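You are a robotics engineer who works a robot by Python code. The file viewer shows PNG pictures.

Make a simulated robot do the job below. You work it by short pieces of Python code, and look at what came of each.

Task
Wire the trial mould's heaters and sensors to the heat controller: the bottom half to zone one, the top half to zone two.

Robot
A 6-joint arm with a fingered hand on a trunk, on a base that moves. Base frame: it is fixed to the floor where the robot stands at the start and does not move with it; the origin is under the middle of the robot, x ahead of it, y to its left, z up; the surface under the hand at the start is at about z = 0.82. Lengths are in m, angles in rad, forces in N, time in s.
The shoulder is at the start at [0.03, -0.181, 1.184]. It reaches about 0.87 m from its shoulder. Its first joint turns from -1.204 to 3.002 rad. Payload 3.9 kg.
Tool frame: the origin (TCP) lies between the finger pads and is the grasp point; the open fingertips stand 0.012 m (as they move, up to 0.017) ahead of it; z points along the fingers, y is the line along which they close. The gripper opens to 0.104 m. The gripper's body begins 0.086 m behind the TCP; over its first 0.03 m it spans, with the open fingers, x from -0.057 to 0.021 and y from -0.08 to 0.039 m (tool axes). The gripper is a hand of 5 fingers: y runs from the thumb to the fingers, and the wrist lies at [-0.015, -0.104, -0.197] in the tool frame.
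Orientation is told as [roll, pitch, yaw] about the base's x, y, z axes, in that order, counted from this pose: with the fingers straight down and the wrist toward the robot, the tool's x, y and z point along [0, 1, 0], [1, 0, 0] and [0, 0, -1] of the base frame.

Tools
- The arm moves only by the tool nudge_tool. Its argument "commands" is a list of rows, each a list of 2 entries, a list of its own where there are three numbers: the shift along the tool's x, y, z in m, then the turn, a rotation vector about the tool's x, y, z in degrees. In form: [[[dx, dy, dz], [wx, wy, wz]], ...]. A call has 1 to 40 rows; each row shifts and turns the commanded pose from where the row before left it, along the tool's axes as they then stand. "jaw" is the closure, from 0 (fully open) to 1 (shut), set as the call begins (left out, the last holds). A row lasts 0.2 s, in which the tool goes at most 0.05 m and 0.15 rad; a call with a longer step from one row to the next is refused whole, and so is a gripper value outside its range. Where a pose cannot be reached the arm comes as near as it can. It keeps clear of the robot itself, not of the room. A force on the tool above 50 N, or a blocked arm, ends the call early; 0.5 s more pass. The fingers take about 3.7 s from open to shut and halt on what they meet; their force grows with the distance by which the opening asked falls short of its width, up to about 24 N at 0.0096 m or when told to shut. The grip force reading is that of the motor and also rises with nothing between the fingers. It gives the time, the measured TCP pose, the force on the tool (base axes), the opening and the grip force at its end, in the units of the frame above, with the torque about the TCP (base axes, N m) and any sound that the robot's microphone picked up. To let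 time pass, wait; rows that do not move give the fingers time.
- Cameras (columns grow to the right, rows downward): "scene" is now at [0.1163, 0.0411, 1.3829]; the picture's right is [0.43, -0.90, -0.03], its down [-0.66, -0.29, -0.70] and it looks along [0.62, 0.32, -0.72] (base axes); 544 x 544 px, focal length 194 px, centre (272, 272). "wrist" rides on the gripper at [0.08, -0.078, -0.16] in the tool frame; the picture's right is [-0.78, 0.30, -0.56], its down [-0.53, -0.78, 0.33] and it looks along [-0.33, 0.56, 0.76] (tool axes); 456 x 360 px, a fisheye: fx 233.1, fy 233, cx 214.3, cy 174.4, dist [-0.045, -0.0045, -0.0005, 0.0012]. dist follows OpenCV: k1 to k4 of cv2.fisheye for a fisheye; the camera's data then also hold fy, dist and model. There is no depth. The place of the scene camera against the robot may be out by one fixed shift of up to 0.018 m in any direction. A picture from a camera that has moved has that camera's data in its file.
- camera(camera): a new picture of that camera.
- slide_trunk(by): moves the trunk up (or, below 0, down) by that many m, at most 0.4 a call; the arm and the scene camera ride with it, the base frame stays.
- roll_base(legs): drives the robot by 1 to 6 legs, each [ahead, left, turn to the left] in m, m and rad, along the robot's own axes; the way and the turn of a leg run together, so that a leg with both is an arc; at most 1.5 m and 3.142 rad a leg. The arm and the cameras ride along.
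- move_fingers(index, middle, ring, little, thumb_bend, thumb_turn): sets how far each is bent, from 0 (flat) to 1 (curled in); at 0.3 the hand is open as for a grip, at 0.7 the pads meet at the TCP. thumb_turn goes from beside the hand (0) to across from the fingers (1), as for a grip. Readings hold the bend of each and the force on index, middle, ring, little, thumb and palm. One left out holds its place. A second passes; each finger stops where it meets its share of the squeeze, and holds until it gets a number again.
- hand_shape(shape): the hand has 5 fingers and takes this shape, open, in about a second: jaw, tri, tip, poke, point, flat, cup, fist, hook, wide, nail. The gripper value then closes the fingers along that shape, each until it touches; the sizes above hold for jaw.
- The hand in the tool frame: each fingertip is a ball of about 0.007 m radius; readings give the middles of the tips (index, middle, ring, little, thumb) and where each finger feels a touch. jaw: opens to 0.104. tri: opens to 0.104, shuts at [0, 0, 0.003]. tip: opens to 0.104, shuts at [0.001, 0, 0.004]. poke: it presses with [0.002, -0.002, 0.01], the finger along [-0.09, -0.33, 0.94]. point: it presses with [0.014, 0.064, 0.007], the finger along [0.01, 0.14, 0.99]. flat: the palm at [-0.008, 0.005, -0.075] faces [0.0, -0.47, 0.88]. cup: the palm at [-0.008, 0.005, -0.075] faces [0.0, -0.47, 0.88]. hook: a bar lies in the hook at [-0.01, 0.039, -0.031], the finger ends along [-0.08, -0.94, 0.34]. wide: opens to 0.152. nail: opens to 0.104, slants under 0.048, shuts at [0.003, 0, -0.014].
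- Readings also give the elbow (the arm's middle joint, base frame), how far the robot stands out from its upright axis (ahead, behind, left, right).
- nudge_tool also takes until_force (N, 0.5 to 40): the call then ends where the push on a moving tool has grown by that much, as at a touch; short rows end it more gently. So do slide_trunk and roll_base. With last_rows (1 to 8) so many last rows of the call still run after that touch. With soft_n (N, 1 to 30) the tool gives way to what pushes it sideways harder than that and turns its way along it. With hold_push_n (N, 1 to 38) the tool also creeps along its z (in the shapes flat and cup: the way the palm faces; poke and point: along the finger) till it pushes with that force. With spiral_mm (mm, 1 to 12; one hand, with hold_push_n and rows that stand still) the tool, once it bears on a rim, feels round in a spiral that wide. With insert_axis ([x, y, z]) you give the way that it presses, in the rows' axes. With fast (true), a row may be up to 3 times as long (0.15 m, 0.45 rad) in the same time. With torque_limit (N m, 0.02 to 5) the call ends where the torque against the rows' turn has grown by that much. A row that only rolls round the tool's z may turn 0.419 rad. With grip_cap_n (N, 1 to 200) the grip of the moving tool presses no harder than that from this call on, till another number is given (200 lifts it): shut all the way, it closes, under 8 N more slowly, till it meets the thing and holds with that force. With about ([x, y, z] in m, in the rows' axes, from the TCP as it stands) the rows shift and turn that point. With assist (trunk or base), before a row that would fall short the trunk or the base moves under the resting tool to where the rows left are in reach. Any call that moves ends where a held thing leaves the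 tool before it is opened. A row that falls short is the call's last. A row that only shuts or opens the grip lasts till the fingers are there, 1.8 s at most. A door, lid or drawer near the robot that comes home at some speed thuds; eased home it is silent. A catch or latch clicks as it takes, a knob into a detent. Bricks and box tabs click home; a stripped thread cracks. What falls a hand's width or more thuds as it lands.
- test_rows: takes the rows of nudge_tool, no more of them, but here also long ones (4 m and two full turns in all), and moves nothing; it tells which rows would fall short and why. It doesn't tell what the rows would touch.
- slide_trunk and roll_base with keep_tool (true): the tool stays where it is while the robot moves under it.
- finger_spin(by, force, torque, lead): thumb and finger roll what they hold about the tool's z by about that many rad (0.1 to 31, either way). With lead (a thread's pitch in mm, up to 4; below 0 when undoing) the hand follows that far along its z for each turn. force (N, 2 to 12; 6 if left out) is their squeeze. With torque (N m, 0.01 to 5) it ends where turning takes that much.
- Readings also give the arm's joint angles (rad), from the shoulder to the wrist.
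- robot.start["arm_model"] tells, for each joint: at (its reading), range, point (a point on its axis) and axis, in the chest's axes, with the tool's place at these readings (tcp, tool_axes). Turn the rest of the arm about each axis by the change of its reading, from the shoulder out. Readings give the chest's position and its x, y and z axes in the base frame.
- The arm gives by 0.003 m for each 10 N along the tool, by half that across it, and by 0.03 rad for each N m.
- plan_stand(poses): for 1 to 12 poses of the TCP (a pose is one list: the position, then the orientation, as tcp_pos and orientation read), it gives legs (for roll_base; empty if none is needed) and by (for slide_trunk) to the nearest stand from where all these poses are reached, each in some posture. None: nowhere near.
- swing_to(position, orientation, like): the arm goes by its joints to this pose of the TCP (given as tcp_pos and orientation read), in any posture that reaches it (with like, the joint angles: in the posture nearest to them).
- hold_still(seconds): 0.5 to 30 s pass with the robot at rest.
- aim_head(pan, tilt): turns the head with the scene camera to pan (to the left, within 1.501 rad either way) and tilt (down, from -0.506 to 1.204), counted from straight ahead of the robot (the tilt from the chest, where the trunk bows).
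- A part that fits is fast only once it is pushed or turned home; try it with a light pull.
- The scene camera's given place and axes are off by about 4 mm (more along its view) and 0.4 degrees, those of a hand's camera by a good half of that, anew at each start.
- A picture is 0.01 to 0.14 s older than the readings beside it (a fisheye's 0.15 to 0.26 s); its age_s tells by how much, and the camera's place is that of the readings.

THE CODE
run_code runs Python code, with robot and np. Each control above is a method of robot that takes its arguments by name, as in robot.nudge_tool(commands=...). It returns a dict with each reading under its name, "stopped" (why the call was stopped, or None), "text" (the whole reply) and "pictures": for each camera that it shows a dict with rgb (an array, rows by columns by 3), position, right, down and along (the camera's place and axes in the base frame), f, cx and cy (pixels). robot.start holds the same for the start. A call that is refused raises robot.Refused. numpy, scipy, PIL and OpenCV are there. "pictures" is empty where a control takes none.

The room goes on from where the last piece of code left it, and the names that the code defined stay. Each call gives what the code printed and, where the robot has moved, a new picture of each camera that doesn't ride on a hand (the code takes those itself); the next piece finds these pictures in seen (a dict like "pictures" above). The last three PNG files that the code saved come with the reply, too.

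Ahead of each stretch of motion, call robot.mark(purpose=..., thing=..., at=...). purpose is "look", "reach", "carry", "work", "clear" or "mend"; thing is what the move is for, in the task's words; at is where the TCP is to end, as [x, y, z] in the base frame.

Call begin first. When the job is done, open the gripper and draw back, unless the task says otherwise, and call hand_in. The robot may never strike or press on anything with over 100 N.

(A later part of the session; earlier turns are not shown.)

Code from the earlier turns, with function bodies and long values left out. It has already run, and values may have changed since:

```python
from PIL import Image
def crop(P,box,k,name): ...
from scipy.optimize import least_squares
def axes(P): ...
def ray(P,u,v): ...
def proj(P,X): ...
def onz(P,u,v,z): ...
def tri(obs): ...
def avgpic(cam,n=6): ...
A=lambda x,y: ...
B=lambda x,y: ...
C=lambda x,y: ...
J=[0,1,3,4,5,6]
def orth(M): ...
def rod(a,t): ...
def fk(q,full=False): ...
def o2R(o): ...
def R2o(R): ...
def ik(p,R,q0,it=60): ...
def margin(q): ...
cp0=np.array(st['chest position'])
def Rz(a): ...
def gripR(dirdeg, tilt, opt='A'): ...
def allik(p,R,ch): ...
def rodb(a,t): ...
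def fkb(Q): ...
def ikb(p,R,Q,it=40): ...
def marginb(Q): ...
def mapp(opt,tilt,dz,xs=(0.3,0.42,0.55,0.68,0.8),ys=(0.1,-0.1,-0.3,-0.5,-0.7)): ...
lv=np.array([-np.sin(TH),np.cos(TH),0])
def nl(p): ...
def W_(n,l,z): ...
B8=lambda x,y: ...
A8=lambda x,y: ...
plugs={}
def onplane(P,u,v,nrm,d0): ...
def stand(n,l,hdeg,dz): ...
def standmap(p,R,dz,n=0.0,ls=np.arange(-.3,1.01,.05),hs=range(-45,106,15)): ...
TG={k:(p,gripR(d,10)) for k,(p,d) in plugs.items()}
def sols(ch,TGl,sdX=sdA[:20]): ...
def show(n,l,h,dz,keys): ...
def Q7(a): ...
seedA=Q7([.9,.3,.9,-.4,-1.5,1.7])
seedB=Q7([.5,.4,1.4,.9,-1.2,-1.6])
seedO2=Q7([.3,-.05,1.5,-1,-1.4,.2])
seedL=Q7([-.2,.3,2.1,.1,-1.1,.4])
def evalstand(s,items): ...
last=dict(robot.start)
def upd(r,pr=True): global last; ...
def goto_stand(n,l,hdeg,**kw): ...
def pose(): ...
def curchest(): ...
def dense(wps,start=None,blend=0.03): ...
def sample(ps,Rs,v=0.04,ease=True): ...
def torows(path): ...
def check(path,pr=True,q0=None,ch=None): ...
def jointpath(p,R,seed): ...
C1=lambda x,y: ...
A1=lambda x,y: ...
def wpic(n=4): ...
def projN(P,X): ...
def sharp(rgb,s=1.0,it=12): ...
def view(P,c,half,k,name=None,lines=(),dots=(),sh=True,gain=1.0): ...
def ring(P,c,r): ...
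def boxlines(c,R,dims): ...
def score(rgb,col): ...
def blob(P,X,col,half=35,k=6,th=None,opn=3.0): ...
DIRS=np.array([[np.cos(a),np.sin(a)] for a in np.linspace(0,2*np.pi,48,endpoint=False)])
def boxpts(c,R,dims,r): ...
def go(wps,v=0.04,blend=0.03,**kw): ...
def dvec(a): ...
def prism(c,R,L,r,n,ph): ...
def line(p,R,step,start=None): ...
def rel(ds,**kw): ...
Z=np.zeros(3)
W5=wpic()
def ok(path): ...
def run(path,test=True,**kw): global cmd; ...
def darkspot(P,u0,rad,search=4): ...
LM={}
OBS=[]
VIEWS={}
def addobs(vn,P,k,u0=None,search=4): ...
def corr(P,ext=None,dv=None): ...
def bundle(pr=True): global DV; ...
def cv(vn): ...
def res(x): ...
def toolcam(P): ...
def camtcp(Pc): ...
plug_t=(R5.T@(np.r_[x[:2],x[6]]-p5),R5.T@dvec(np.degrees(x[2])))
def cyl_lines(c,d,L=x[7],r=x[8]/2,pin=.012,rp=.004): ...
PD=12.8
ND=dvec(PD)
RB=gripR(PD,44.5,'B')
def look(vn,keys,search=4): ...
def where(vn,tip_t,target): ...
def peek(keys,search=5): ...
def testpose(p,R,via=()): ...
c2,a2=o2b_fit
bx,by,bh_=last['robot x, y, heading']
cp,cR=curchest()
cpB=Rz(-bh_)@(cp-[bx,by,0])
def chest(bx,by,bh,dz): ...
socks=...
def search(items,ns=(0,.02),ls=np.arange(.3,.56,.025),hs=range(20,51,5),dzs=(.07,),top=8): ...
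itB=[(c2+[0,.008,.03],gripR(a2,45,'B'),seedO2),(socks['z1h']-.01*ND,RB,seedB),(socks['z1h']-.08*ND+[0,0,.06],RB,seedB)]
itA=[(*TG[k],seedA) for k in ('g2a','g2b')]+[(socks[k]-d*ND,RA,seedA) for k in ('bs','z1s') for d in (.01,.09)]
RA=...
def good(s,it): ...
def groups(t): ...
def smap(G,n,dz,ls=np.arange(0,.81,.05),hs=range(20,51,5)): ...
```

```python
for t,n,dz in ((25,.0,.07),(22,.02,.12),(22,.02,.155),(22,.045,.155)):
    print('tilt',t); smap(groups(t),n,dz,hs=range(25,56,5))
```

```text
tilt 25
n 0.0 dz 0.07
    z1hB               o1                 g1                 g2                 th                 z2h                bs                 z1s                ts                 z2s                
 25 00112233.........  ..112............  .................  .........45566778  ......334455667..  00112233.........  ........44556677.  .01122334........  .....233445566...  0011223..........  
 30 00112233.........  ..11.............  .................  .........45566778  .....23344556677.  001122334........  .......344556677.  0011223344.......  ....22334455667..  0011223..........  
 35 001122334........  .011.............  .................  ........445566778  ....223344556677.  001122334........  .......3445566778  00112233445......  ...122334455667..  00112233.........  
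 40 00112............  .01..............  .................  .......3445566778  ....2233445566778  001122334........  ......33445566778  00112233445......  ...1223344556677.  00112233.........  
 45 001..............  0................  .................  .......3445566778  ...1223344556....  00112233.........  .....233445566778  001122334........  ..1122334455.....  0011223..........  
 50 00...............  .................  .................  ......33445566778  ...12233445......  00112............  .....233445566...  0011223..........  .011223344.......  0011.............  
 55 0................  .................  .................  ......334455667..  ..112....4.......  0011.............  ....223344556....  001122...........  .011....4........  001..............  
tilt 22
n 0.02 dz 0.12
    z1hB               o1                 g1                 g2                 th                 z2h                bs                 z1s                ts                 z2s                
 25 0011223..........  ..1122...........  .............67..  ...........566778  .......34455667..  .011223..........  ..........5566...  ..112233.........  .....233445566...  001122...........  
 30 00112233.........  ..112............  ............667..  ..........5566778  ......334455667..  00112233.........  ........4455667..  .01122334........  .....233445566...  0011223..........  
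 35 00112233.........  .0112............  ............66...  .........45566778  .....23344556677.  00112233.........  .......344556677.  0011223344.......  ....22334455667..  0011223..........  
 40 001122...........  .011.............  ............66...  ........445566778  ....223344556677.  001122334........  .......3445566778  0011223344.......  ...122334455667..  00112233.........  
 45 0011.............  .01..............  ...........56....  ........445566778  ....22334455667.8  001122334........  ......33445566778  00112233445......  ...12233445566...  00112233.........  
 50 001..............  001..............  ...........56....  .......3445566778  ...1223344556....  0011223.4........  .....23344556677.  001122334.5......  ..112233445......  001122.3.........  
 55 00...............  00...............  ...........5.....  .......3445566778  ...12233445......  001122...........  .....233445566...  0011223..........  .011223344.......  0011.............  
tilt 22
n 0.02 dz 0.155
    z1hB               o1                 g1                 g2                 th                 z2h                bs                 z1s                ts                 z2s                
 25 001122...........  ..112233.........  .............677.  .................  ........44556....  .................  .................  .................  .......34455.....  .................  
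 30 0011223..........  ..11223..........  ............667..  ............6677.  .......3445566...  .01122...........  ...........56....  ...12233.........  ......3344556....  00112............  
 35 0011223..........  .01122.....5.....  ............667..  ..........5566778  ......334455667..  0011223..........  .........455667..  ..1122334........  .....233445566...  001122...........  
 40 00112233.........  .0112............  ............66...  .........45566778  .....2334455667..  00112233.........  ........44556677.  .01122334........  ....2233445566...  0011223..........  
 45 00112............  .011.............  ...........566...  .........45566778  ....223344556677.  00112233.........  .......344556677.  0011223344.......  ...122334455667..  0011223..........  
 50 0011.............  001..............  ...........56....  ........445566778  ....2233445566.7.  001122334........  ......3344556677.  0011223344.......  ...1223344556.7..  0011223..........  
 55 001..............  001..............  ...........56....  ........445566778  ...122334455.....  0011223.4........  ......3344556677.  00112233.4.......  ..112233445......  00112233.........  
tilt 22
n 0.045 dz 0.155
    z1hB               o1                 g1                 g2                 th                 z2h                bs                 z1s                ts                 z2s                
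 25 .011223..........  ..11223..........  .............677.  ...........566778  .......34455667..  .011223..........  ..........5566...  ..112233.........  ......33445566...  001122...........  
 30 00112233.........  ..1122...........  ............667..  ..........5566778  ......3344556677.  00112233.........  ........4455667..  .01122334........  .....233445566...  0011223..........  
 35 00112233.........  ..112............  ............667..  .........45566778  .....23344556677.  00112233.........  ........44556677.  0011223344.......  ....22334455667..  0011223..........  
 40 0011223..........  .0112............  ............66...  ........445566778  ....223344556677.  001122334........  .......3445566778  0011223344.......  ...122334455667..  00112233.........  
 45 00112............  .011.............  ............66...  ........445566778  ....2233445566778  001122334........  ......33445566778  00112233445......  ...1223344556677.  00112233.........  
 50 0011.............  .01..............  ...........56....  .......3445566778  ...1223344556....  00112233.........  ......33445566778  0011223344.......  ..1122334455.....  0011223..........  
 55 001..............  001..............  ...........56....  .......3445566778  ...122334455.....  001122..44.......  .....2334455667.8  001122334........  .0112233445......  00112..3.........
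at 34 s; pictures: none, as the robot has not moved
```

```python
it=[(c2+[0,.008,hh],gripR(a2,45,'B'),seedO2) for hh in (0,.06)]
for dz in (.07,.12,.15):
  for h in (32,38,40,42):
    Q,e,m,sv,el=evalstand((.024,.417,h,dz),it); print(dz,h,np.round(Q[0][J],2),np.round(Q[1][J],2),np.round(sv,3))
G=groups(22); it=G['z1hB']+G['o1']+G['th']+G['z2h']
o=search(it,ns=(.02,.035,.05),ls=np.arange(.15,.3,.02),hs=range(32,44,2),dzs=(.12,.15),top=6)
print(np.round(evalstand(o[0][1],it)[0][:,J],2))
```

```text
0.07 32 [ 0.08 -0.12  1.61 -1.05 -1.37  0.28] [ 0.13 -0.14  1.76 -1.05 -1.47  0.11] [0.133 0.138]
0.07 38 [ 0.02 -0.01  1.69 -0.96 -1.47  0.33] [ 0.07 -0.02  1.84 -0.96 -1.58  0.17] [0.138 0.137]
0.07 40 [-0.01  0.03  1.71 -0.93 -1.5   0.36] [ 0.04  0.03  1.86 -0.92 -1.62  0.2 ] [0.138 0.136]
0.07 42 [-0.03  0.06  1.74 -0.9  -1.53  0.38] [ 0.02  0.08  1.89 -0.89 -1.66  0.23] [0.138 0.133]
0.12 32 [ 0.06 -0.1   1.43 -1.07 -1.29  0.44] [ 0.08 -0.12  1.61 -1.05 -1.39  0.26] [0.124 0.134]
0.12 38 [ 0.   -0.01  1.5  -0.98 -1.37  0.48] [ 0.02 -0.01  1.68 -0.96 -1.48  0.31] [0.13  0.139]
0.12 40 [-0.02  0.02  1.53 -0.95 -1.4   0.5 ] [-0.    0.02  1.71 -0.93 -1.51  0.33] [0.132 0.139]
0.12 42 [-0.05  0.05  1.55 -0.92 -1.43  0.52] [-0.03  0.06  1.73 -0.9  -1.55  0.36] [0.134 0.139]
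0.15 32 [ 0.09 -0.09  1.3  -1.09 -1.24  0.54] [ 0.08 -0.11  1.5  -1.06 -1.34  0.35] [0.116 0.129]
0.15 38 [ 0.02 -0.01  1.38 -1.   -1.31  0.57] [ 0.02 -0.01  1.58 -0.97 -1.42  0.4 ] [0.123 0.135]
0.15 40 [-0.    0.02  1.4  -0.97 -1.34  0.58] [ 0.    0.02  1.6  -0.94 -1.45  0.42] [0.125 0.137]
0.15 42 [-0.02  0.05  1.43 -0.94 -1.36  0.6 ] [-0.02  0.06  1.63 -0.91 -1.48  0.44] [0.127 0.138]
0.53 (0.035, 0.23, 36, 0.15) m 0.18 sv 0.019 eb 0.03
0.52 (0.035, 0.21, 38, 0.15) m 0.17 sv 0.018 eb 0.04
0.52 (0.05, 0.17, 42, 0.15) m 0.16 sv 0.031 eb 0.03
0.48 (0.035, 0.19, 42, 0.15) m 0.17 sv 0.017 eb 0.07
0.42 (0.035, 0.15, 42, 0.12) m 0.14 sv 0.015 eb 0.05
0.42 (0.035, 0.25, 34, 0.15) m 0.17 sv 0.015 eb 0.03
[[ 0.24  0.65  1.23  1.34 -0.81 -1.95]
 [-0.15  0.88  1.75  1.27 -0.63 -1.51]
 [-0.57  0.75  1.97  0.8  -0.59  0.35]
 [-0.7   0.97  2.1   0.68 -0.5   0.68]
 [-0.74  0.8   2.03  0.69 -0.45  0.49]
 [-0.94  1.09  2.1   0.26 -0.28  1.13]
 [ 0.94 -0.15  0.29 -0.84 -1.38  2.46]
 [ 0.59 -0.23  0.9  -0.92 -1.58  2.27]
 [ 0.48  0.41  0.84 -0.38 -1.21  2.05]
 [ 0.18  0.45  1.28 -0.29 -1.39  2.08]]
at 34 s; pictures: none, as the robot has not moved
```

```python
def go(wps,v=0.04,blend=0.03,pre=0,**kw):
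    path=sample(*dense(wps,blend=blend),v=v); path=[path[0]]*pre+path; check(path,False); return run(path,**kw)
p,R=pose()
robot.mark(purpose='clear',thing='orange heater plug in the mould bottom half',at=(p-.02*ND+[0,0,.04]).tolist())
rel([Z,Z],jaw=0.70)
robot.mark(purpose='reach',thing='other plug of the orange heater lead',at=(c2+[0,.007,.003]).tolist())
go([(p-.02*ND+[0,0,.045],R),(W_(.59,.25,.905),gripR(-42,45,'B')),(W_(.535,.2,.875),gripR(-87,42,'B'))],blend=.04)
r=goto_stand(.024,.417,39.5,keep_tool=True); print(r['text'][-200:])
W13=look('W13',['bs1','bs2','th','ts1','ts2'])
crop(W13,(0,0,456,360),2.5,'a.png'); S13=avgpic('scene')
view(corr(S13),LM['bh'],30,14,'b.png',cyl_lines(LM['bh']-.015*ND,ND,L=.03,r=.01),gain=1.3);
```

```text
t 35.4 stop None tcp nl [0.6971 0.3505 0.8551] ori [-0.782, -0.004, 1.793] F(nlz) [0.2 0.3 0. ] w 0.0312 gf 0.1
 err mm [-0.3  2.2  0.3] deg [-0.11  0.    0.11] q [0.367, 0.265, 0.0, 1.548, 0.733, -1.028, -1.571] ff [0.1, 0.0, 0.0, 0.0, 0.1, 0.1] meanF [ 0.7  0.  -0.6]
rows 16 worst e 0.0001 margin 0.35 maxdq 0.17 end q [ 0.17 -0.03  1.69 -0.9  -1.47  0.17]
t 39.0 stop None tcp nl [0.534  0.199  0.8752] ori [-0.736, 0.005, 0.057] F(nlz) [ 0.1 -0.4  0.5] w 0.0313 gf 0.1
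 err mm [-1.  -1.   0.2] deg [-0.12  0.31  0.27] q [0.168, -0.028, 0.0, 1.71, -0.895, -1.477, 0.154] ff [0.0, 0.0, 0.0, 0.0, 0.0, 0.1] 
t 40.8 stop None tcp nl [0.5336 0.2    0.876 ] ori [-0.733, 0.007, 0.056] F(nlz) [ 0.1 -0.3 -0.2] w 0.0313 gf 0.1
stand [0.0276 0.421  0.    ] 39.5340878640268
 out: [0.435, 0.305, 0.284, 0.449]
chest position: [-0.089, 0.3974, 1.2568]
chest axes: [[0.7711, 0.6361, -0.0263], [-0.6363, 0.7715, 0.0024], [0.0218, 0.0149, 0.9997]]
head pan, tilt: [-0.658, 0.848]
   W13 bs1 [209.3   5.1] d [0.2 0.2] q0.56
   W13 bs2 [212.   13.3] d [0.3 0.2] q0.55
   W13 th [268.6  58.9] d [0.2 0.1] q0.79
   W13 ts1 [272.4  90.4] d [0.1 0.1] q0.44
   W13 ts2 [273.1  96.5] d [0.1 0.2] q0.37
rms px 0.05 max 0.19 ew [ 0.5214  1.8277  2.5111 -1.8819  1.0811  1.641 ] sd [0.9  0.57 0.46 0.87 0.6  0.61] es [-0.3812 -0.0504  3.9332 -0.1947 -4.6236 -1.1252]
b.png origin 224 225 k 14
at 41 s; pictures: scene, a.png, b.png
```

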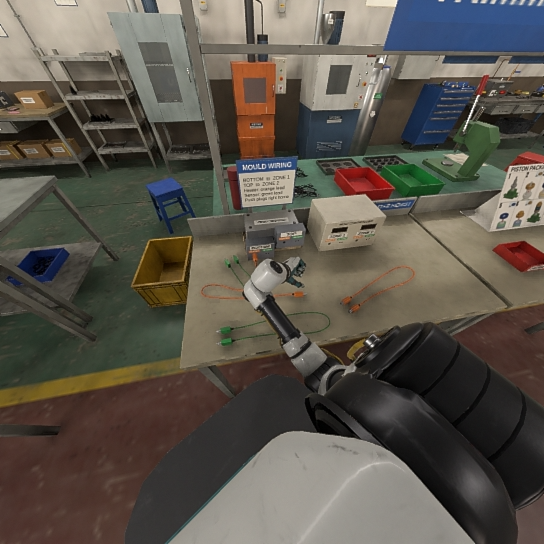

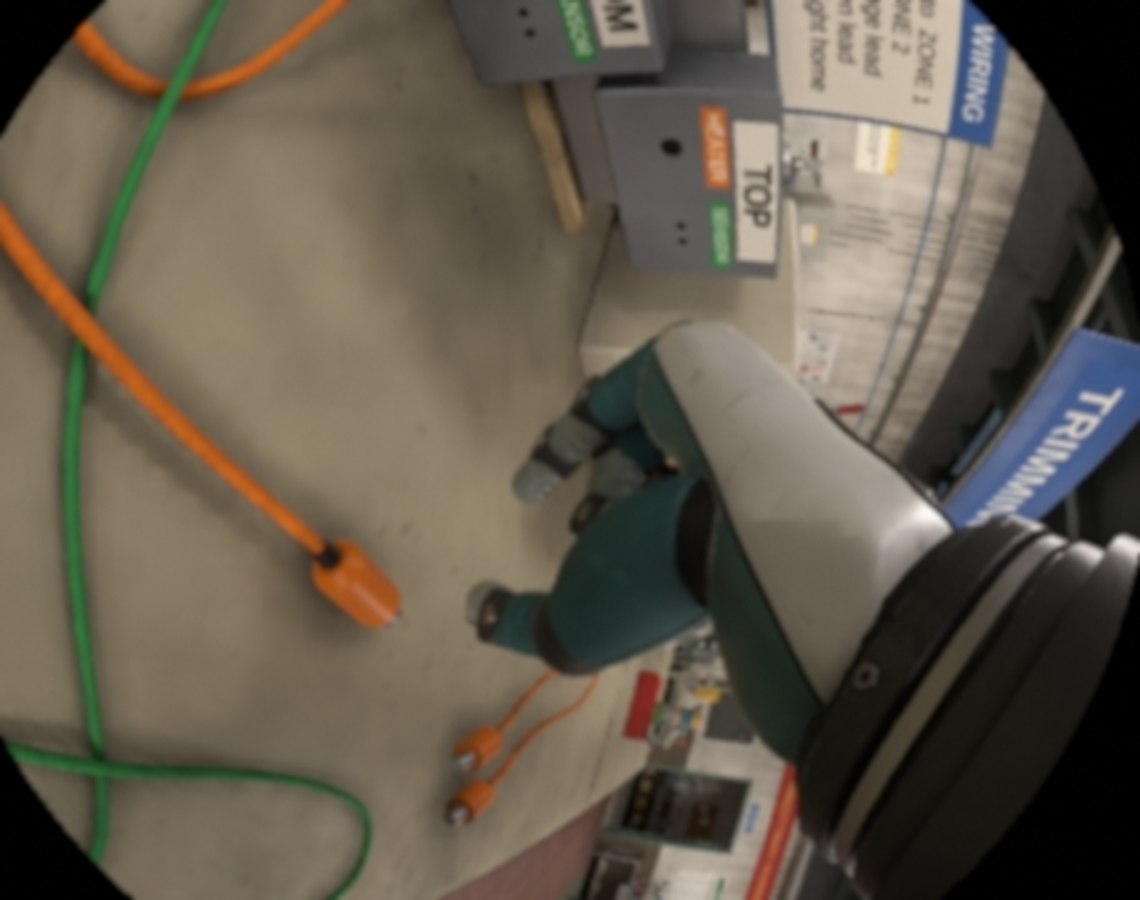

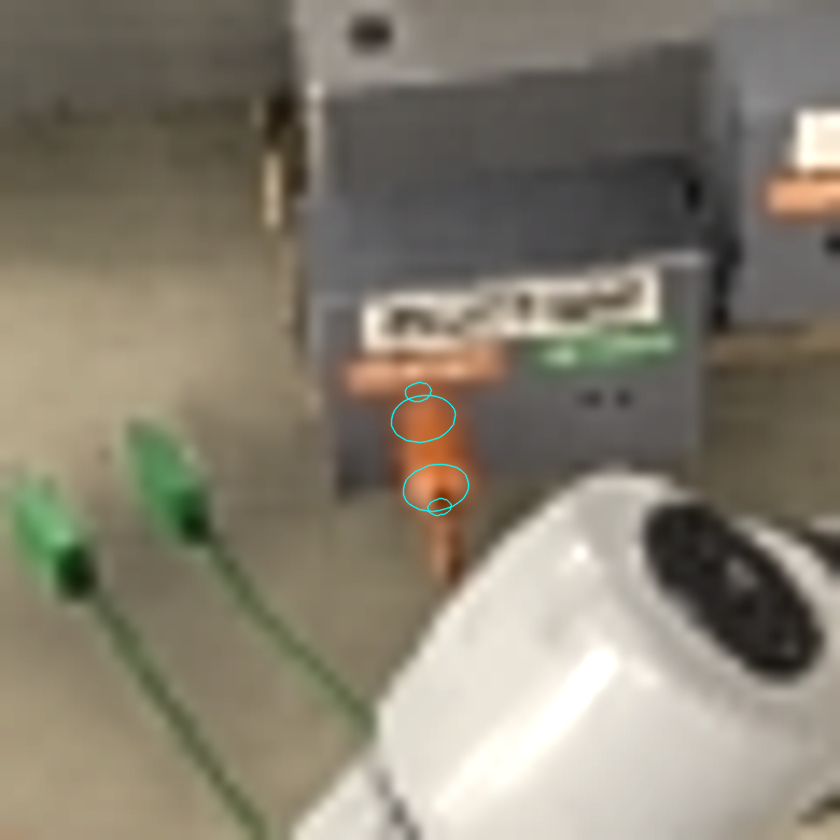

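```python
def fitcyl(Pcs,c0,a0,z=.829):
    cts=[blob(P,c0,'o',opn=0.0085*P['f']/np.linalg.norm(c0-P['position'])) for P in Pcs]
    def res(x): return np.concatenate([(projN(P,prism(np.r_[x[:2],z],Rz(x[2]),x[3],x[4]/2,32,0))@DIRS.T).max(0)-(ct@DIRS.T).max(0) for P,ct in zip(Pcs,cts)])
    f=least_squares(res,[*c0[:2],np.radians(a0),.028,.0185],x_scale=[.001,.001,.05,.001,.001],diff_step=1e-4,loss='soft_l1',f_scale=.3); x=f.x
    print('fit',x,np.degrees(x[2]),'rms %.2f'%np.sqrt(np.mean(f.fun**2))); return np.r_[x[:2],z],np.degrees(x[2])
c3,a3=fitcyl([cv('W13')],c2,a2)
assert np.linalg.norm(c3-c2)<.004 and abs(a3-a2)<5
c=(c3+c2)/2; a=(a3+a2)/2
Rg=gripR(a,45,'B'); PIN=np.array([0.0008,-0.0013,0.0036]); pg=c-0.004*dvec(a)-Rg@PIN; print(pg)
go([(pg+[0,0,.022],Rg),(pg,Rg)],v=.015,blend=.015)
W14=look('W14',['bs1','bs2','th','ts1','ts2']); p,R=camtcp(cv('W14')); print('cam err',nl(p-pg)*1000)
ft=np.array(last['fingertips'])
view(cv('W14'),(200,220),45,11,'a.png',[ring(W14,p+R@ft[i],.007) for i in (0,4)]+cyl_lines(c,dvec(a)),gain=1.2);
```

```text
fit [ 0.4393  0.3219 -1.5111  0.0229  0.0193] -86.57823762573527 rms 0.58
[0.4405 0.3279 0.8321]
rows 7 worst e 0.0002 margin 0.40 maxdq 0.05 end q [-0.    0.03  1.72 -0.92 -1.49  0.34]
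t 43.2 stop None tcp nl [0.5069 0.2161 0.8314] ori [-0.782, 0.0, 0.057] F(nlz) [ 0.8 -0.3 -0.6] w 0.0313 gf 0.1
 err mm [ 2.   0.1 -0.7] deg [ 0.19 -0.03  0.15] q [0.0, 0.024, 0.0, 1.723, -0.925, -1.494, 0.339] ff [0.1, 0.1, 0.0, 0.0, 0.0, 0.0] 
   W14 bs1 [260.8   6.5] d [-1.3 -0.2] q0.51
   W14 bs2 [262.   14.5] d [-1.1 -0.1] q0.50
   W14 th [306.   61.9] d [-1.  -0.1] q0.69
   W14 ts1 [304.   90.2] d [-0.8 -0.2] q0.32
   W14 ts2 [303.4  95.7] d [-0.9 -0.2] q0.32
rms px 0.05 max 0.18 ew [ 0.4443  1.9537  2.3041 -1.8538  1.1913  2.2418] sd [0.9  0.56 0.44 0.86 0.59 0.6 ] es [-0.0407 -0.0583  3.2331 -0.1938 -4.6591 -0.8683]
cam err [ 1.5338  1.1955 -0.4607]
a.png origin 155 175 k 11
at 43 s; pictures: scene, a.png
```

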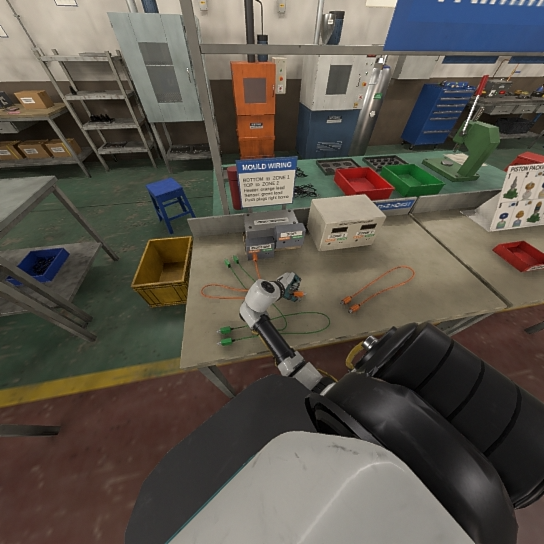

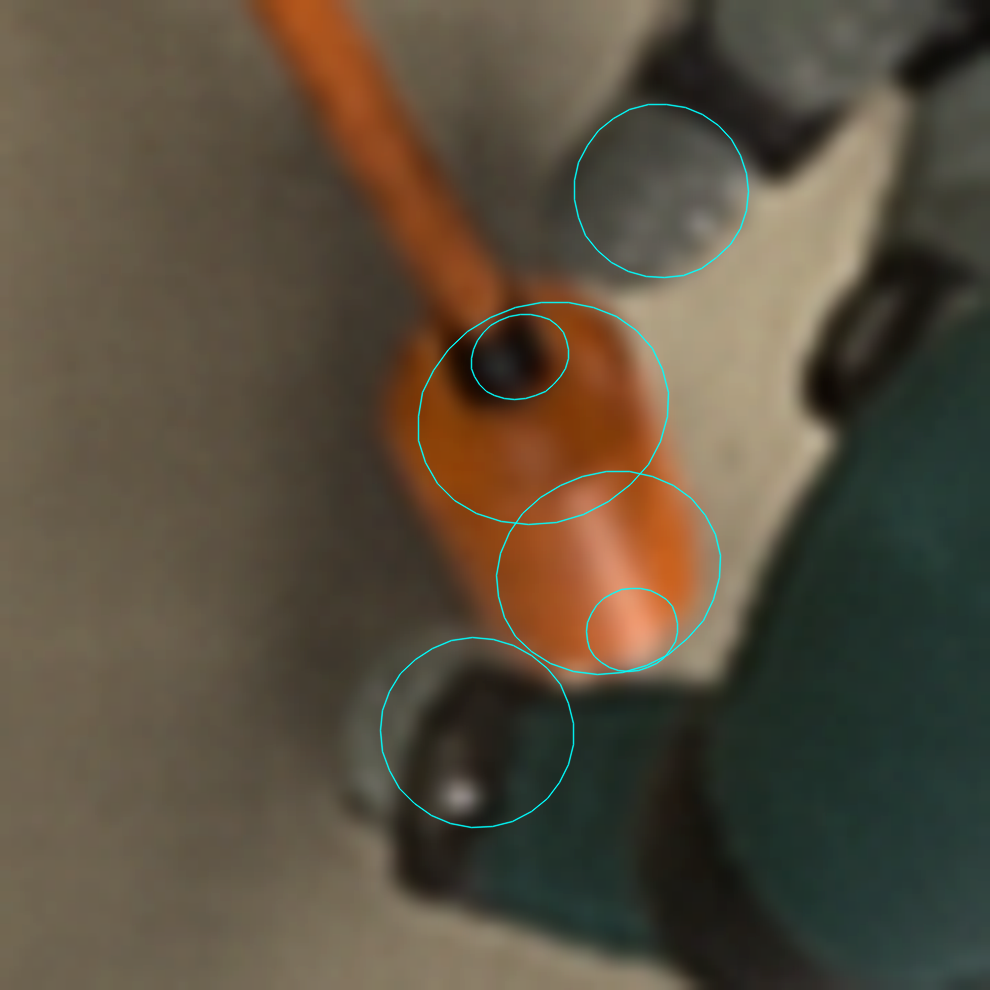

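```python
r=rel([W_(-.0005,0,-.0014),Z,Z,Z,Z],jaw=1.0)
print(last['touch'],last['fingertips'])
W15=wpic()
def cmpv(Ps,name='a.png',c=(207,215),half=25,k=11,lines=None):
    Image.fromarray(np.hstack([view(toolcam(P),c,half,k,None,lines or cyl_lines(*plug_t),gain=1.3) for P in Ps])).save(name)
cmpv([W5,W15])
```

```text
t 44.9 stop None tcp nl [0.5054 0.2168 0.8308] ori [-0.782, -0.002, 0.057] F(nlz) [ 0.2 -0.   1.9] w 0.0115 gf 24.1
 err mm [-1.   0.7  0.8] deg [-0.02 -0.11 -0.  ] q [-0.002, 0.024, 0.0, 1.723, -0.927, -1.492, 0.34] ff [24.9, 0.0, 0.1, 0.1, 23.8, 0.0] meanF [ 0.1 -0.   0.4]
[[0.0004, 0.0115, 0.0046], None, None, None, [0.0013, -0.0077, 0.0034]] [[0.0007, 0.0143, 0.0035], [-0.0095, -0.0041, -0.0545], [-0.0252, -0.0072, -0.0618], [-0.0361, -0.0077, -0.0669], [0.0001, -0.0133, 0.003]]
at 45 s; pictures: scene, a.png
```

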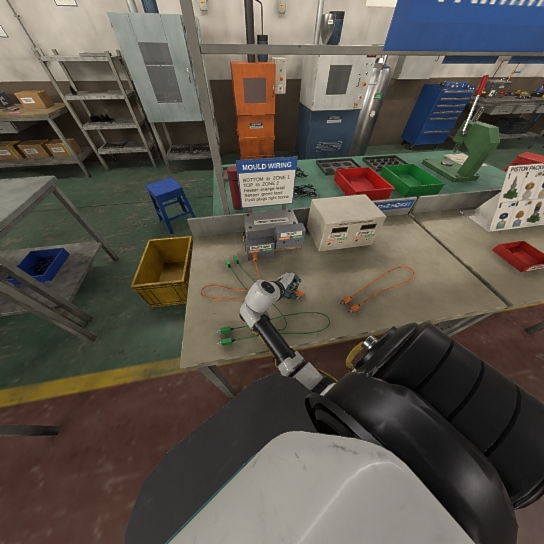

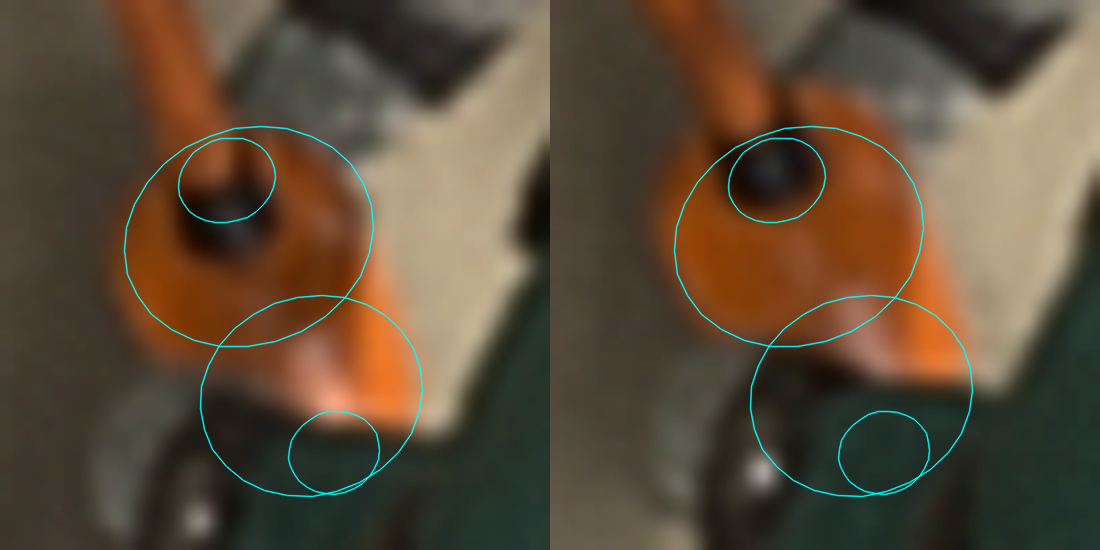

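```python
robot.mark(purpose='carry',thing='orange heater plug to zone one',at=(LM['z1h']-.022*ND).tolist())
upd(robot.slide_trunk(by=0.08))
r=goto_stand(.045,.195,41)
print(last['finger forces'],last['joint angles'],last['chest position'],last['chest axes'])
path=sample(*dense([(W_(.625,.0,.938),RB)]),v=0.035); check(path); print(ok(path))
```

```text
t 46.5 stop None tcp nl [0.5062 0.2157 0.9093] ori [-0.782, 0.002, 0.057] F(nlz) [-0.5 -0.5 -0.7] w 0.0115 gf 24.2
t 49.3 stop None tcp nl [0.5269 0.002  0.9104] ori [-0.783, -0.001, 0.079] F(nlz) [-0.6  0.5 -0.5] w 0.0114 gf 24.0
stand [0.0399 0.1919 0.    ] 41.138369690393105
[23.6, 0.0, 0.0, 0.0, 23.6, 0.0] [-0.009, 0.028, 0.0, 1.696, -0.925, -1.487, 0.346] [-0.0259, 0.176, 1.3369] [[0.7568, 0.6537, -0.0011], [-0.6537, 0.7568, 0.0029], [0.0027, -0.0015, 1.0]]
[0.527 0.002 0.91 ] [-0.    0.03  1.69 -0.93 -1.49  0.35] e0.0000 m0.43 elb [0.16 0.04 1.01] wr [0.44 0.15 1.06]
[0.529 0.002 0.911] [-0.02  0.03  1.7  -0.91 -1.46  0.32] e0.0002 m0.43 elb [0.16 0.04 1.01] wr [0.44 0.14 1.06]
[0.534 0.002 0.913] [-0.05  0.04  1.74 -0.88 -1.39  0.26] e0.0000 m0.45 elb [0.15 0.03 1.01] wr [0.43 0.13 1.06]
[0.542 0.002 0.915] [-0.09  0.07  1.8  -0.82 -1.3   0.18] e0.0000 m0.47 elb [0.14 0.01 1.01] wr [0.42 0.12 1.07]
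[0.55  0.002 0.917] [-0.13  0.11  1.85 -0.74 -1.22  0.09] e0.0000 m0.51 elb [ 0.14 -0.    1.01] wr [0.42 0.1  1.07]
[0.557 0.001 0.919] [-0.18  0.16  1.9  -0.64 -1.14  0.01] e0.0000 m0.57 elb [ 0.13 -0.03  1.01] wr [0.41 0.08 1.07]
[0.565 0.001 0.921] [-0.22  0.23  1.94 -0.52 -1.07 -0.07] e0.0000 m0.58 elb [ 0.13 -0.05  1.02] wr [0.41 0.06 1.07]
[0.572 0.001 0.923] [-0.26  0.31  1.97 -0.4  -0.99 -0.14] e0.0000 m0.54 elb [ 0.13 -0.08  1.03] wr [0.41 0.04 1.07]
[0.58  0.001 0.925] [-0.3   0.41  1.99 -0.26 -0.91 -0.19] e0.0000 m0.52 elb [ 0.14 -0.11  1.04] wr [0.42 0.02 1.08]
[0.587 0.001 0.927] [-0.34  0.52  2.   -0.13 -0.82 -0.24] e0.0000 m0.51 elb [ 0.15 -0.14  1.06] wr [ 0.42 -0.    1.08]
[0.595 0.001 0.93 ] [-0.38  0.64  2.    0.01 -0.71 -0.3 ] e0.0000 m0.51 elb [ 0.16 -0.17  1.08] wr [ 0.43 -0.02  1.08]
[0.602 0.    0.932] [-0.42  0.76  1.99  0.16 -0.6  -0.37] e0.0000 m0.53 elb [ 0.17 -0.2   1.11] wr [ 0.44 -0.04  1.08]
[0.61  0.    0.934] [-0.45  0.88  1.96  0.35 -0.48 -0.5 ] e0.0001 m0.55 elb [ 0.19 -0.22  1.13] wr [ 0.46 -0.07  1.08]
[0.617 0.    0.936] [-0.46  0.99  1.94  0.62 -0.38 -0.71] e0.0000 m0.57 elb [ 0.21 -0.24  1.16] wr [ 0.48 -0.08  1.09]
[0.623 0.    0.937] [-0.46  1.07  1.92  0.89 -0.34 -0.94] e0.0000 m0.59 elb [ 0.23 -0.24  1.18] wr [ 0.49 -0.1   1.09]
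[ 0.625 -0.     0.938] [-0.46  1.11  1.91  1.03 -0.32 -1.06] e0.0000 m0.60 elb [ 0.23 -0.25  1.19] wr [ 0.5  -0.1   1.09]
rows 15 worst e 0.0002 margin 0.43 maxdq 0.27 end q [-0.46  1.11  1.91  1.03 -0.32 -1.06]
True
at 50 s; pictures: scene
```

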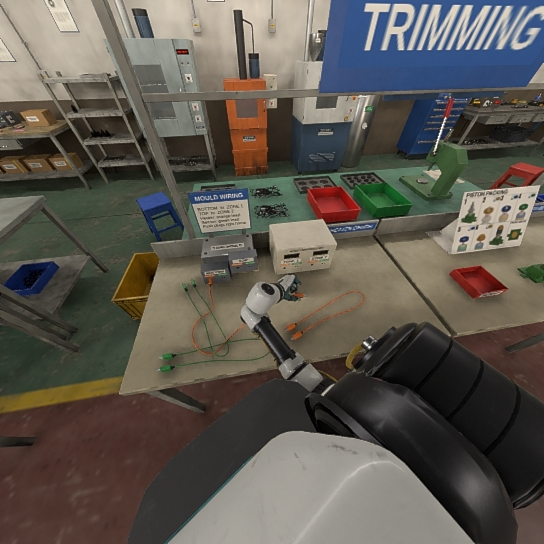

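```python
W16=wpic(); S16=avgpic('scene'); VIEWS['W16']=W16
pv=W_(.64,.012,.927)
path=sample(*dense([(pv,RB)]),v=0.035); q=check(path,False)
check(line(W_(.655,.01,.865),RB,.02,start=(pv,RB))+line(W_(.70,.01,.865),RB,.015,start=(W_(.655,.01,.865),RB)),True,q0=q)
run(path)
W17=wpic(); VIEWS['W17']=W17
crop(W16,(0,0,456,360),2.5,'a.png');crop(W17,(0,0,456,360),2.5,'b.png'); cmpv([W15,W17],'c.png'); print(last['touch'])
```

```text
rows 15 worst e 0.0002 margin 0.43 maxdq 0.29 end q [-0.31  0.97  1.85  1.09 -0.48 -1.23]
[0.64  0.012 0.927] [-0.31  0.97  1.85  1.09 -0.48 -1.23] e0.0000 m0.66 elb [ 0.23 -0.22  1.15] wr [ 0.51 -0.09  1.08]
[0.644 0.011 0.912] [-0.26  0.91  1.8   1.12 -0.51 -1.33] e0.0000 m0.71 elb [ 0.23 -0.21  1.13] wr [ 0.51 -0.09  1.06]
[0.648 0.011 0.896] [-0.23  0.86  1.75  1.16 -0.53 -1.42] e0.0000 m0.76 elb [ 0.23 -0.2   1.12] wr [ 0.52 -0.09  1.05]
[0.651 0.01  0.881] [-0.19  0.81  1.69  1.19 -0.55 -1.5 ] e0.0000 m0.82 elb [ 0.23 -0.19  1.11] wr [ 0.52 -0.09  1.03]
[0.655 0.01  0.865] [-0.15  0.77  1.63  1.22 -0.56 -1.58] e0.0000 m0.88 elb [ 0.23 -0.17  1.1 ] wr [ 0.53 -0.09  1.02]
[0.655 0.01  0.865] [-0.15  0.77  1.63  1.22 -0.56 -1.58] e0.0000 m0.88 elb [ 0.23 -0.17  1.1 ] wr [ 0.53 -0.09  1.02]
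[0.666 0.01  0.865] [-0.11  0.76  1.59  1.24 -0.59 -1.62] e0.0000 m0.93 elb [ 0.24 -0.17  1.09] wr [ 0.54 -0.09  1.02]
[0.677 0.01  0.865] [-0.06  0.75  1.54  1.26 -0.62 -1.66] e0.0000 m0.97 elb [ 0.25 -0.16  1.09] wr [ 0.55 -0.09  1.02]
[0.689 0.01  0.865] [-0.01  0.73  1.49  1.27 -0.65 -1.69] e0.0000 m1.02 elb [ 0.26 -0.15  1.09] wr [ 0.56 -0.09  1.02]
[0.7   0.01  0.865] [ 0.04  0.72  1.44  1.28 -0.67 -1.73] e0.0000 m1.07 elb [ 0.27 -0.14  1.09] wr [ 0.57 -0.09  1.02]
rows 9 worst e 0.0000 margin 0.66 maxdq 0.09 end q [ 0.04  0.72  1.44  1.28 -0.67 -1.73]
t 53.1 stop None tcp nl [0.6381 0.0124 0.928 ] ori [-0.781, -0.001, 1.796] F(nlz) [-0.5  0.  -0.7] w 0.0114 gf 23.8
 err mm [-1.9  0.4  1. ] deg [ 0.05 -0.25  0.1 ] q [-0.326, 0.981, 0.0, 1.869, 1.072, -0.456, -1.21] ff [23.4, 0.0, 0.0, 0.0, 23.2, 0.1] 
[[0.0005, 0.0111, 0.0042], None, None, None, [0.0001, -0.0078, 0.0028]]
at 53 s; pictures: scene, a.png, b.png, c.png
```

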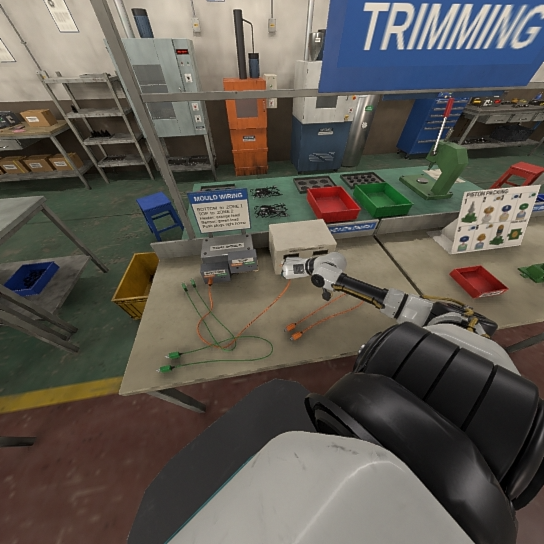

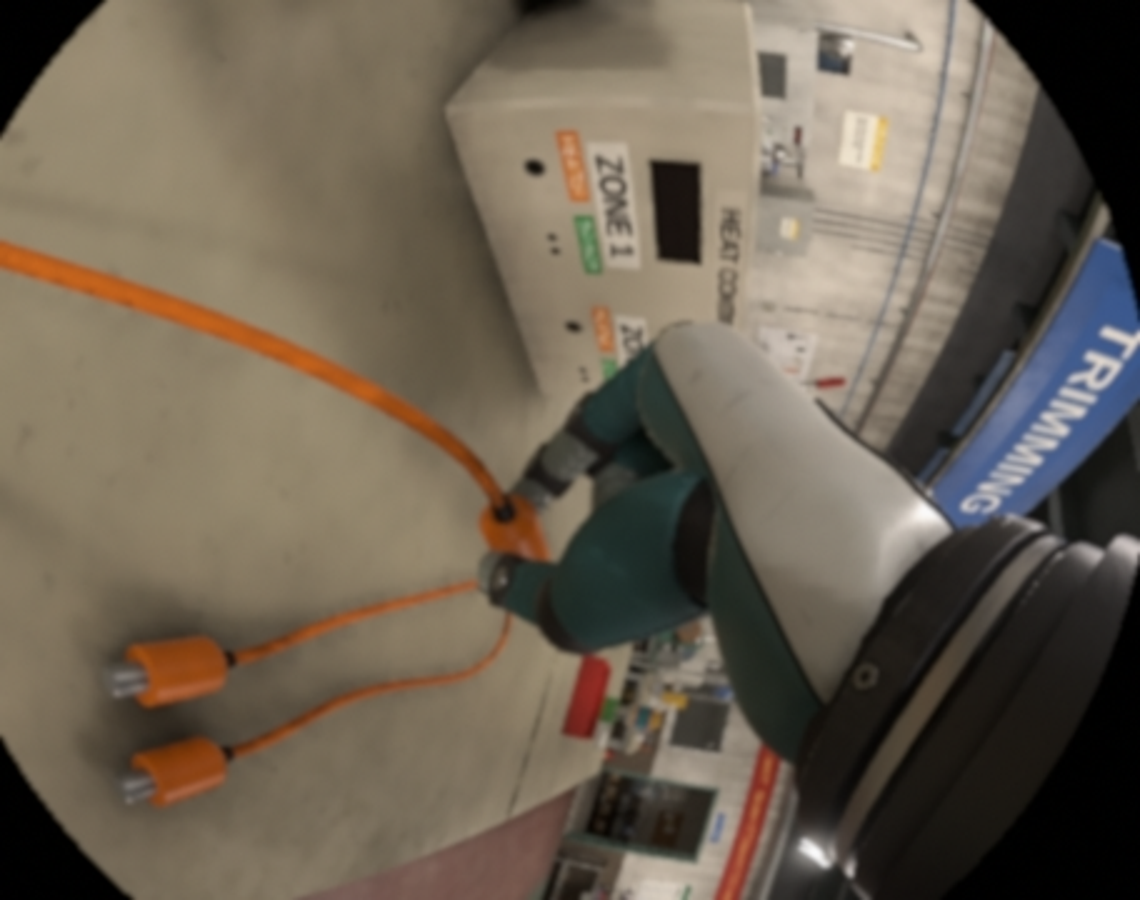

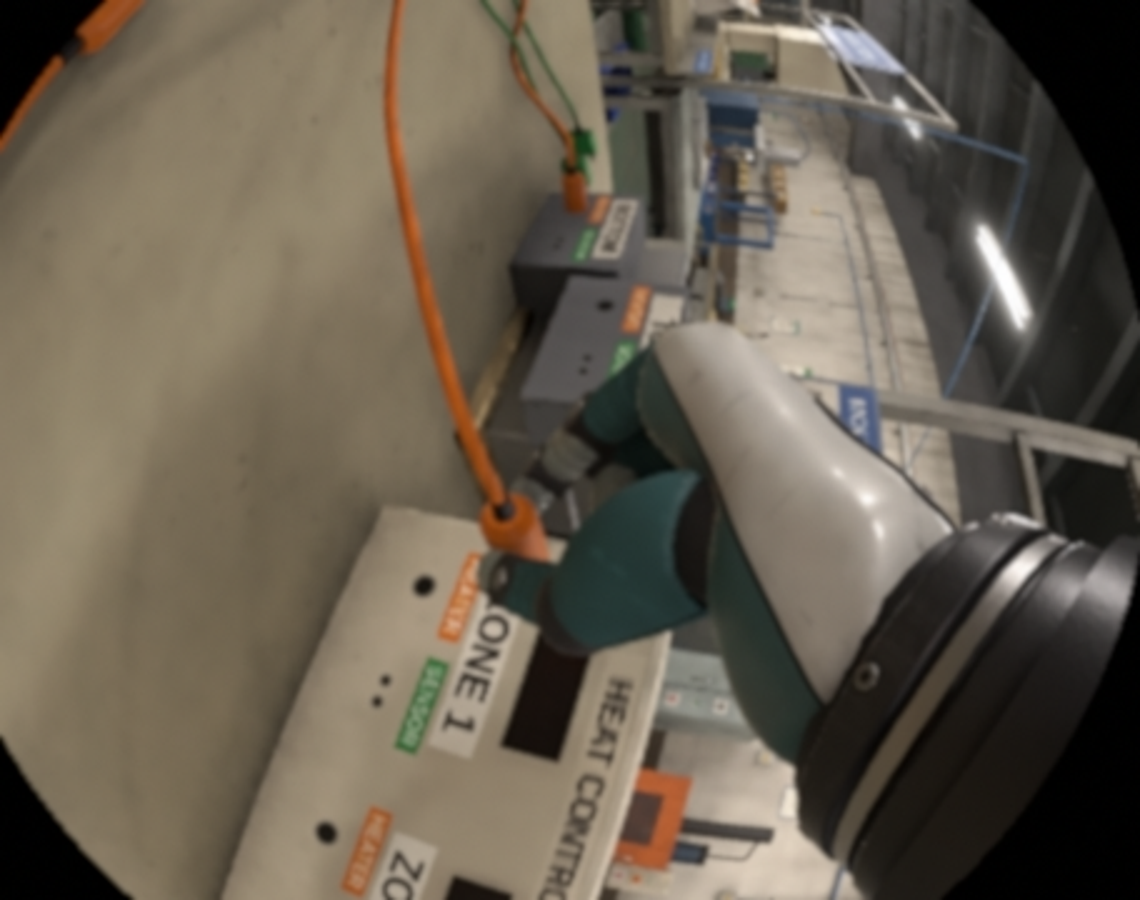

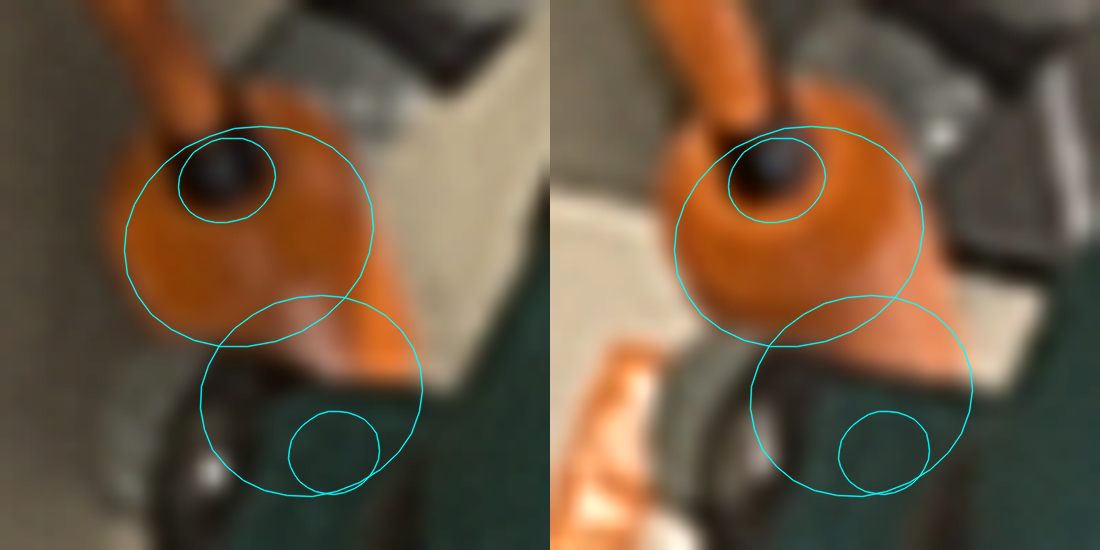

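```python
for k,l in dict(z1s1=-.041,z1s2=-.052,z2h=-.123,z2s1=-.173,z2s2=-.184).items(): LM[k]=W_(.714,l,.862)
for vn,P,d in (('W16',W16,dict(z1h=(535,167),z1s1=(553,237),z1s2=(556,251),z2h=(573,327),z2s1=(584,370),z2s2=(586,379))),
               ('W17',W17,dict(z1h=(424,585),z1s1=(385,680),z1s2=(377,702),z2h=(326,832),th=(605,305),ts1=(588,358),ts2=(583,371)))):
    for k,u in d.items(): addobs(vn,P,k,np.array(u)/2.5,1.2)
OBS[:]=[o for o in OBS if not o[1].startswith('z2s')]
bundle()
RB=gripR(PD,45.3,'B'); tip_t=np.array([-.002,.001,.0072])+.028*np.array([-.70,0,.714])
pt=LM['z1h']-0.007*ND-RB@tip_t; print(nl(pt))
go([(pt-0.015*ND+[0,0,.008],RB),(pt,RB)],v=0.022,blend=.02)
W18=look('W18',['z1s1','z1s2','z2h','th']); e=where('W18',tip_t,LM['z1h'])
crop(W18,(0,0,456,360),2.5,'a.png'); cmpv([W17,W18],'c.png')
```

```text
W16 z1h [213.9  67. ] d [-0.1  0.2] q0.89
   W16 z1s1 [220.9  95. ] d [-0.3  0.2] q0.39
   W16 z1s2 [222.1 100.5] d [-0.3  0.1] q0.42
   W16 z2h [229.4 130.7] d [ 0.2 -0.1] q0.71
   W16 z2s1 [233.3 148.7] d [-0.3  0.7] q0.22
   W16 z2s2 [233.7 150.3] d [-0.7 -1.3] q0.23
   W17 z1h [169.7 234.4] d [0.1 0.4] q0.87
   W17 z1s1 [154.3 272.2] d [0.3 0.2] q0.65
   W17 z1s2 [150.9 280.7] d [ 0.1 -0.1] q0.64
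   W17 z2h [130.7 333.3] d [0.3 0.5] q0.84
   W17 th [242.1 122.3] d [0.1 0.3] q0.66
   W17 ts1 [235.  143.2] d [-0.2  0. ] q0.28
   W17 ts2 [233.3 148.5] d [0.1 0.1] q0.34
rms px 0.05 max 0.23 ew [ 0.4825  1.7349  2.3187 -0.8102  2.002   1.7077] sd [0.88 0.51 0.39 0.77 0.45 0.49] es [-0.1592 -1.0918  7.5603 -0.5105 -5.7745 -1.32  ]
bh [0.719  0.3487 0.8511] [2.4 1.8 2.4]
bs1 [0.719  0.2984 0.8507] [1.  0.8 1.9]
bs2 [0.7191 0.2874 0.8507] [1.  0.8 1.9]
th [0.7181 0.2209 0.9028] [0.8 0.9 1.9]
ts1 [0.7172 0.1704 0.9028] [0.8 1.1 1.9]
ts2 [0.7171 0.1594 0.9028] [0.8 1.1 1.9]
z1h [0.7147 0.0112 0.8626] [1.1 1.1 2. ]
z1s1 [ 0.7135 -0.0392  0.8628] [1.4 1.1 2. ]
z1s2 [ 0.7134 -0.0502  0.8628] [1.4 1.1 2. ]
z2h [ 0.7121 -0.1204  0.8629] [1.9 1.1 2.1]
[0.6731 0.0107 0.8664]
rows 6 worst e 0.0001 margin 0.65 maxdq 0.11 end q [-0.08  0.75  1.57  1.24 -0.59 -1.64]
t 54.7 stop None tcp nl [0.6746 0.0112 0.8644] ori [-0.786, -0.004, 1.796] F(nlz) [ 0.2 -0.7  0.1] w 0.0114 gf 23.9
 err mm [ 1.4  0.5 -2. ] deg [0.23 0.26 0.1 ] q [-0.087, 0.754, 0.0, 1.569, 1.251, -0.592, -1.646] ff [23.4, 0.0, 0.1, 0.0, 23.3, 0.0] 
   W18 z1s1 [198.8 281.5] d [ 0.  -0.2] q0.80
   W18 z1s2 [195.1 292.3] d [ 0.1 -0.1] q0.78
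   W18 z2h [170.9 357.1] d [ 0.1 -1.3] q0.77
   W18 th [280.6 108.2] d [-0.6 -0.4] q0.65
rms px 0.08 max 0.31 ew [ 0.5299  1.5663  2.3252 -0.9161  2.4161  1.7252] sd [0.88 0.49 0.38 0.77 0.4  0.46] es [-0.3862 -1.0716  7.7279 -0.4212 -5.7344 -1.8298]
tip-socket mm (cam) [-5.9  1.2 -2.3] (reading) [-5.6  0.4 -2.3]
at 55 s; pictures: scene, a.png, c.png
```

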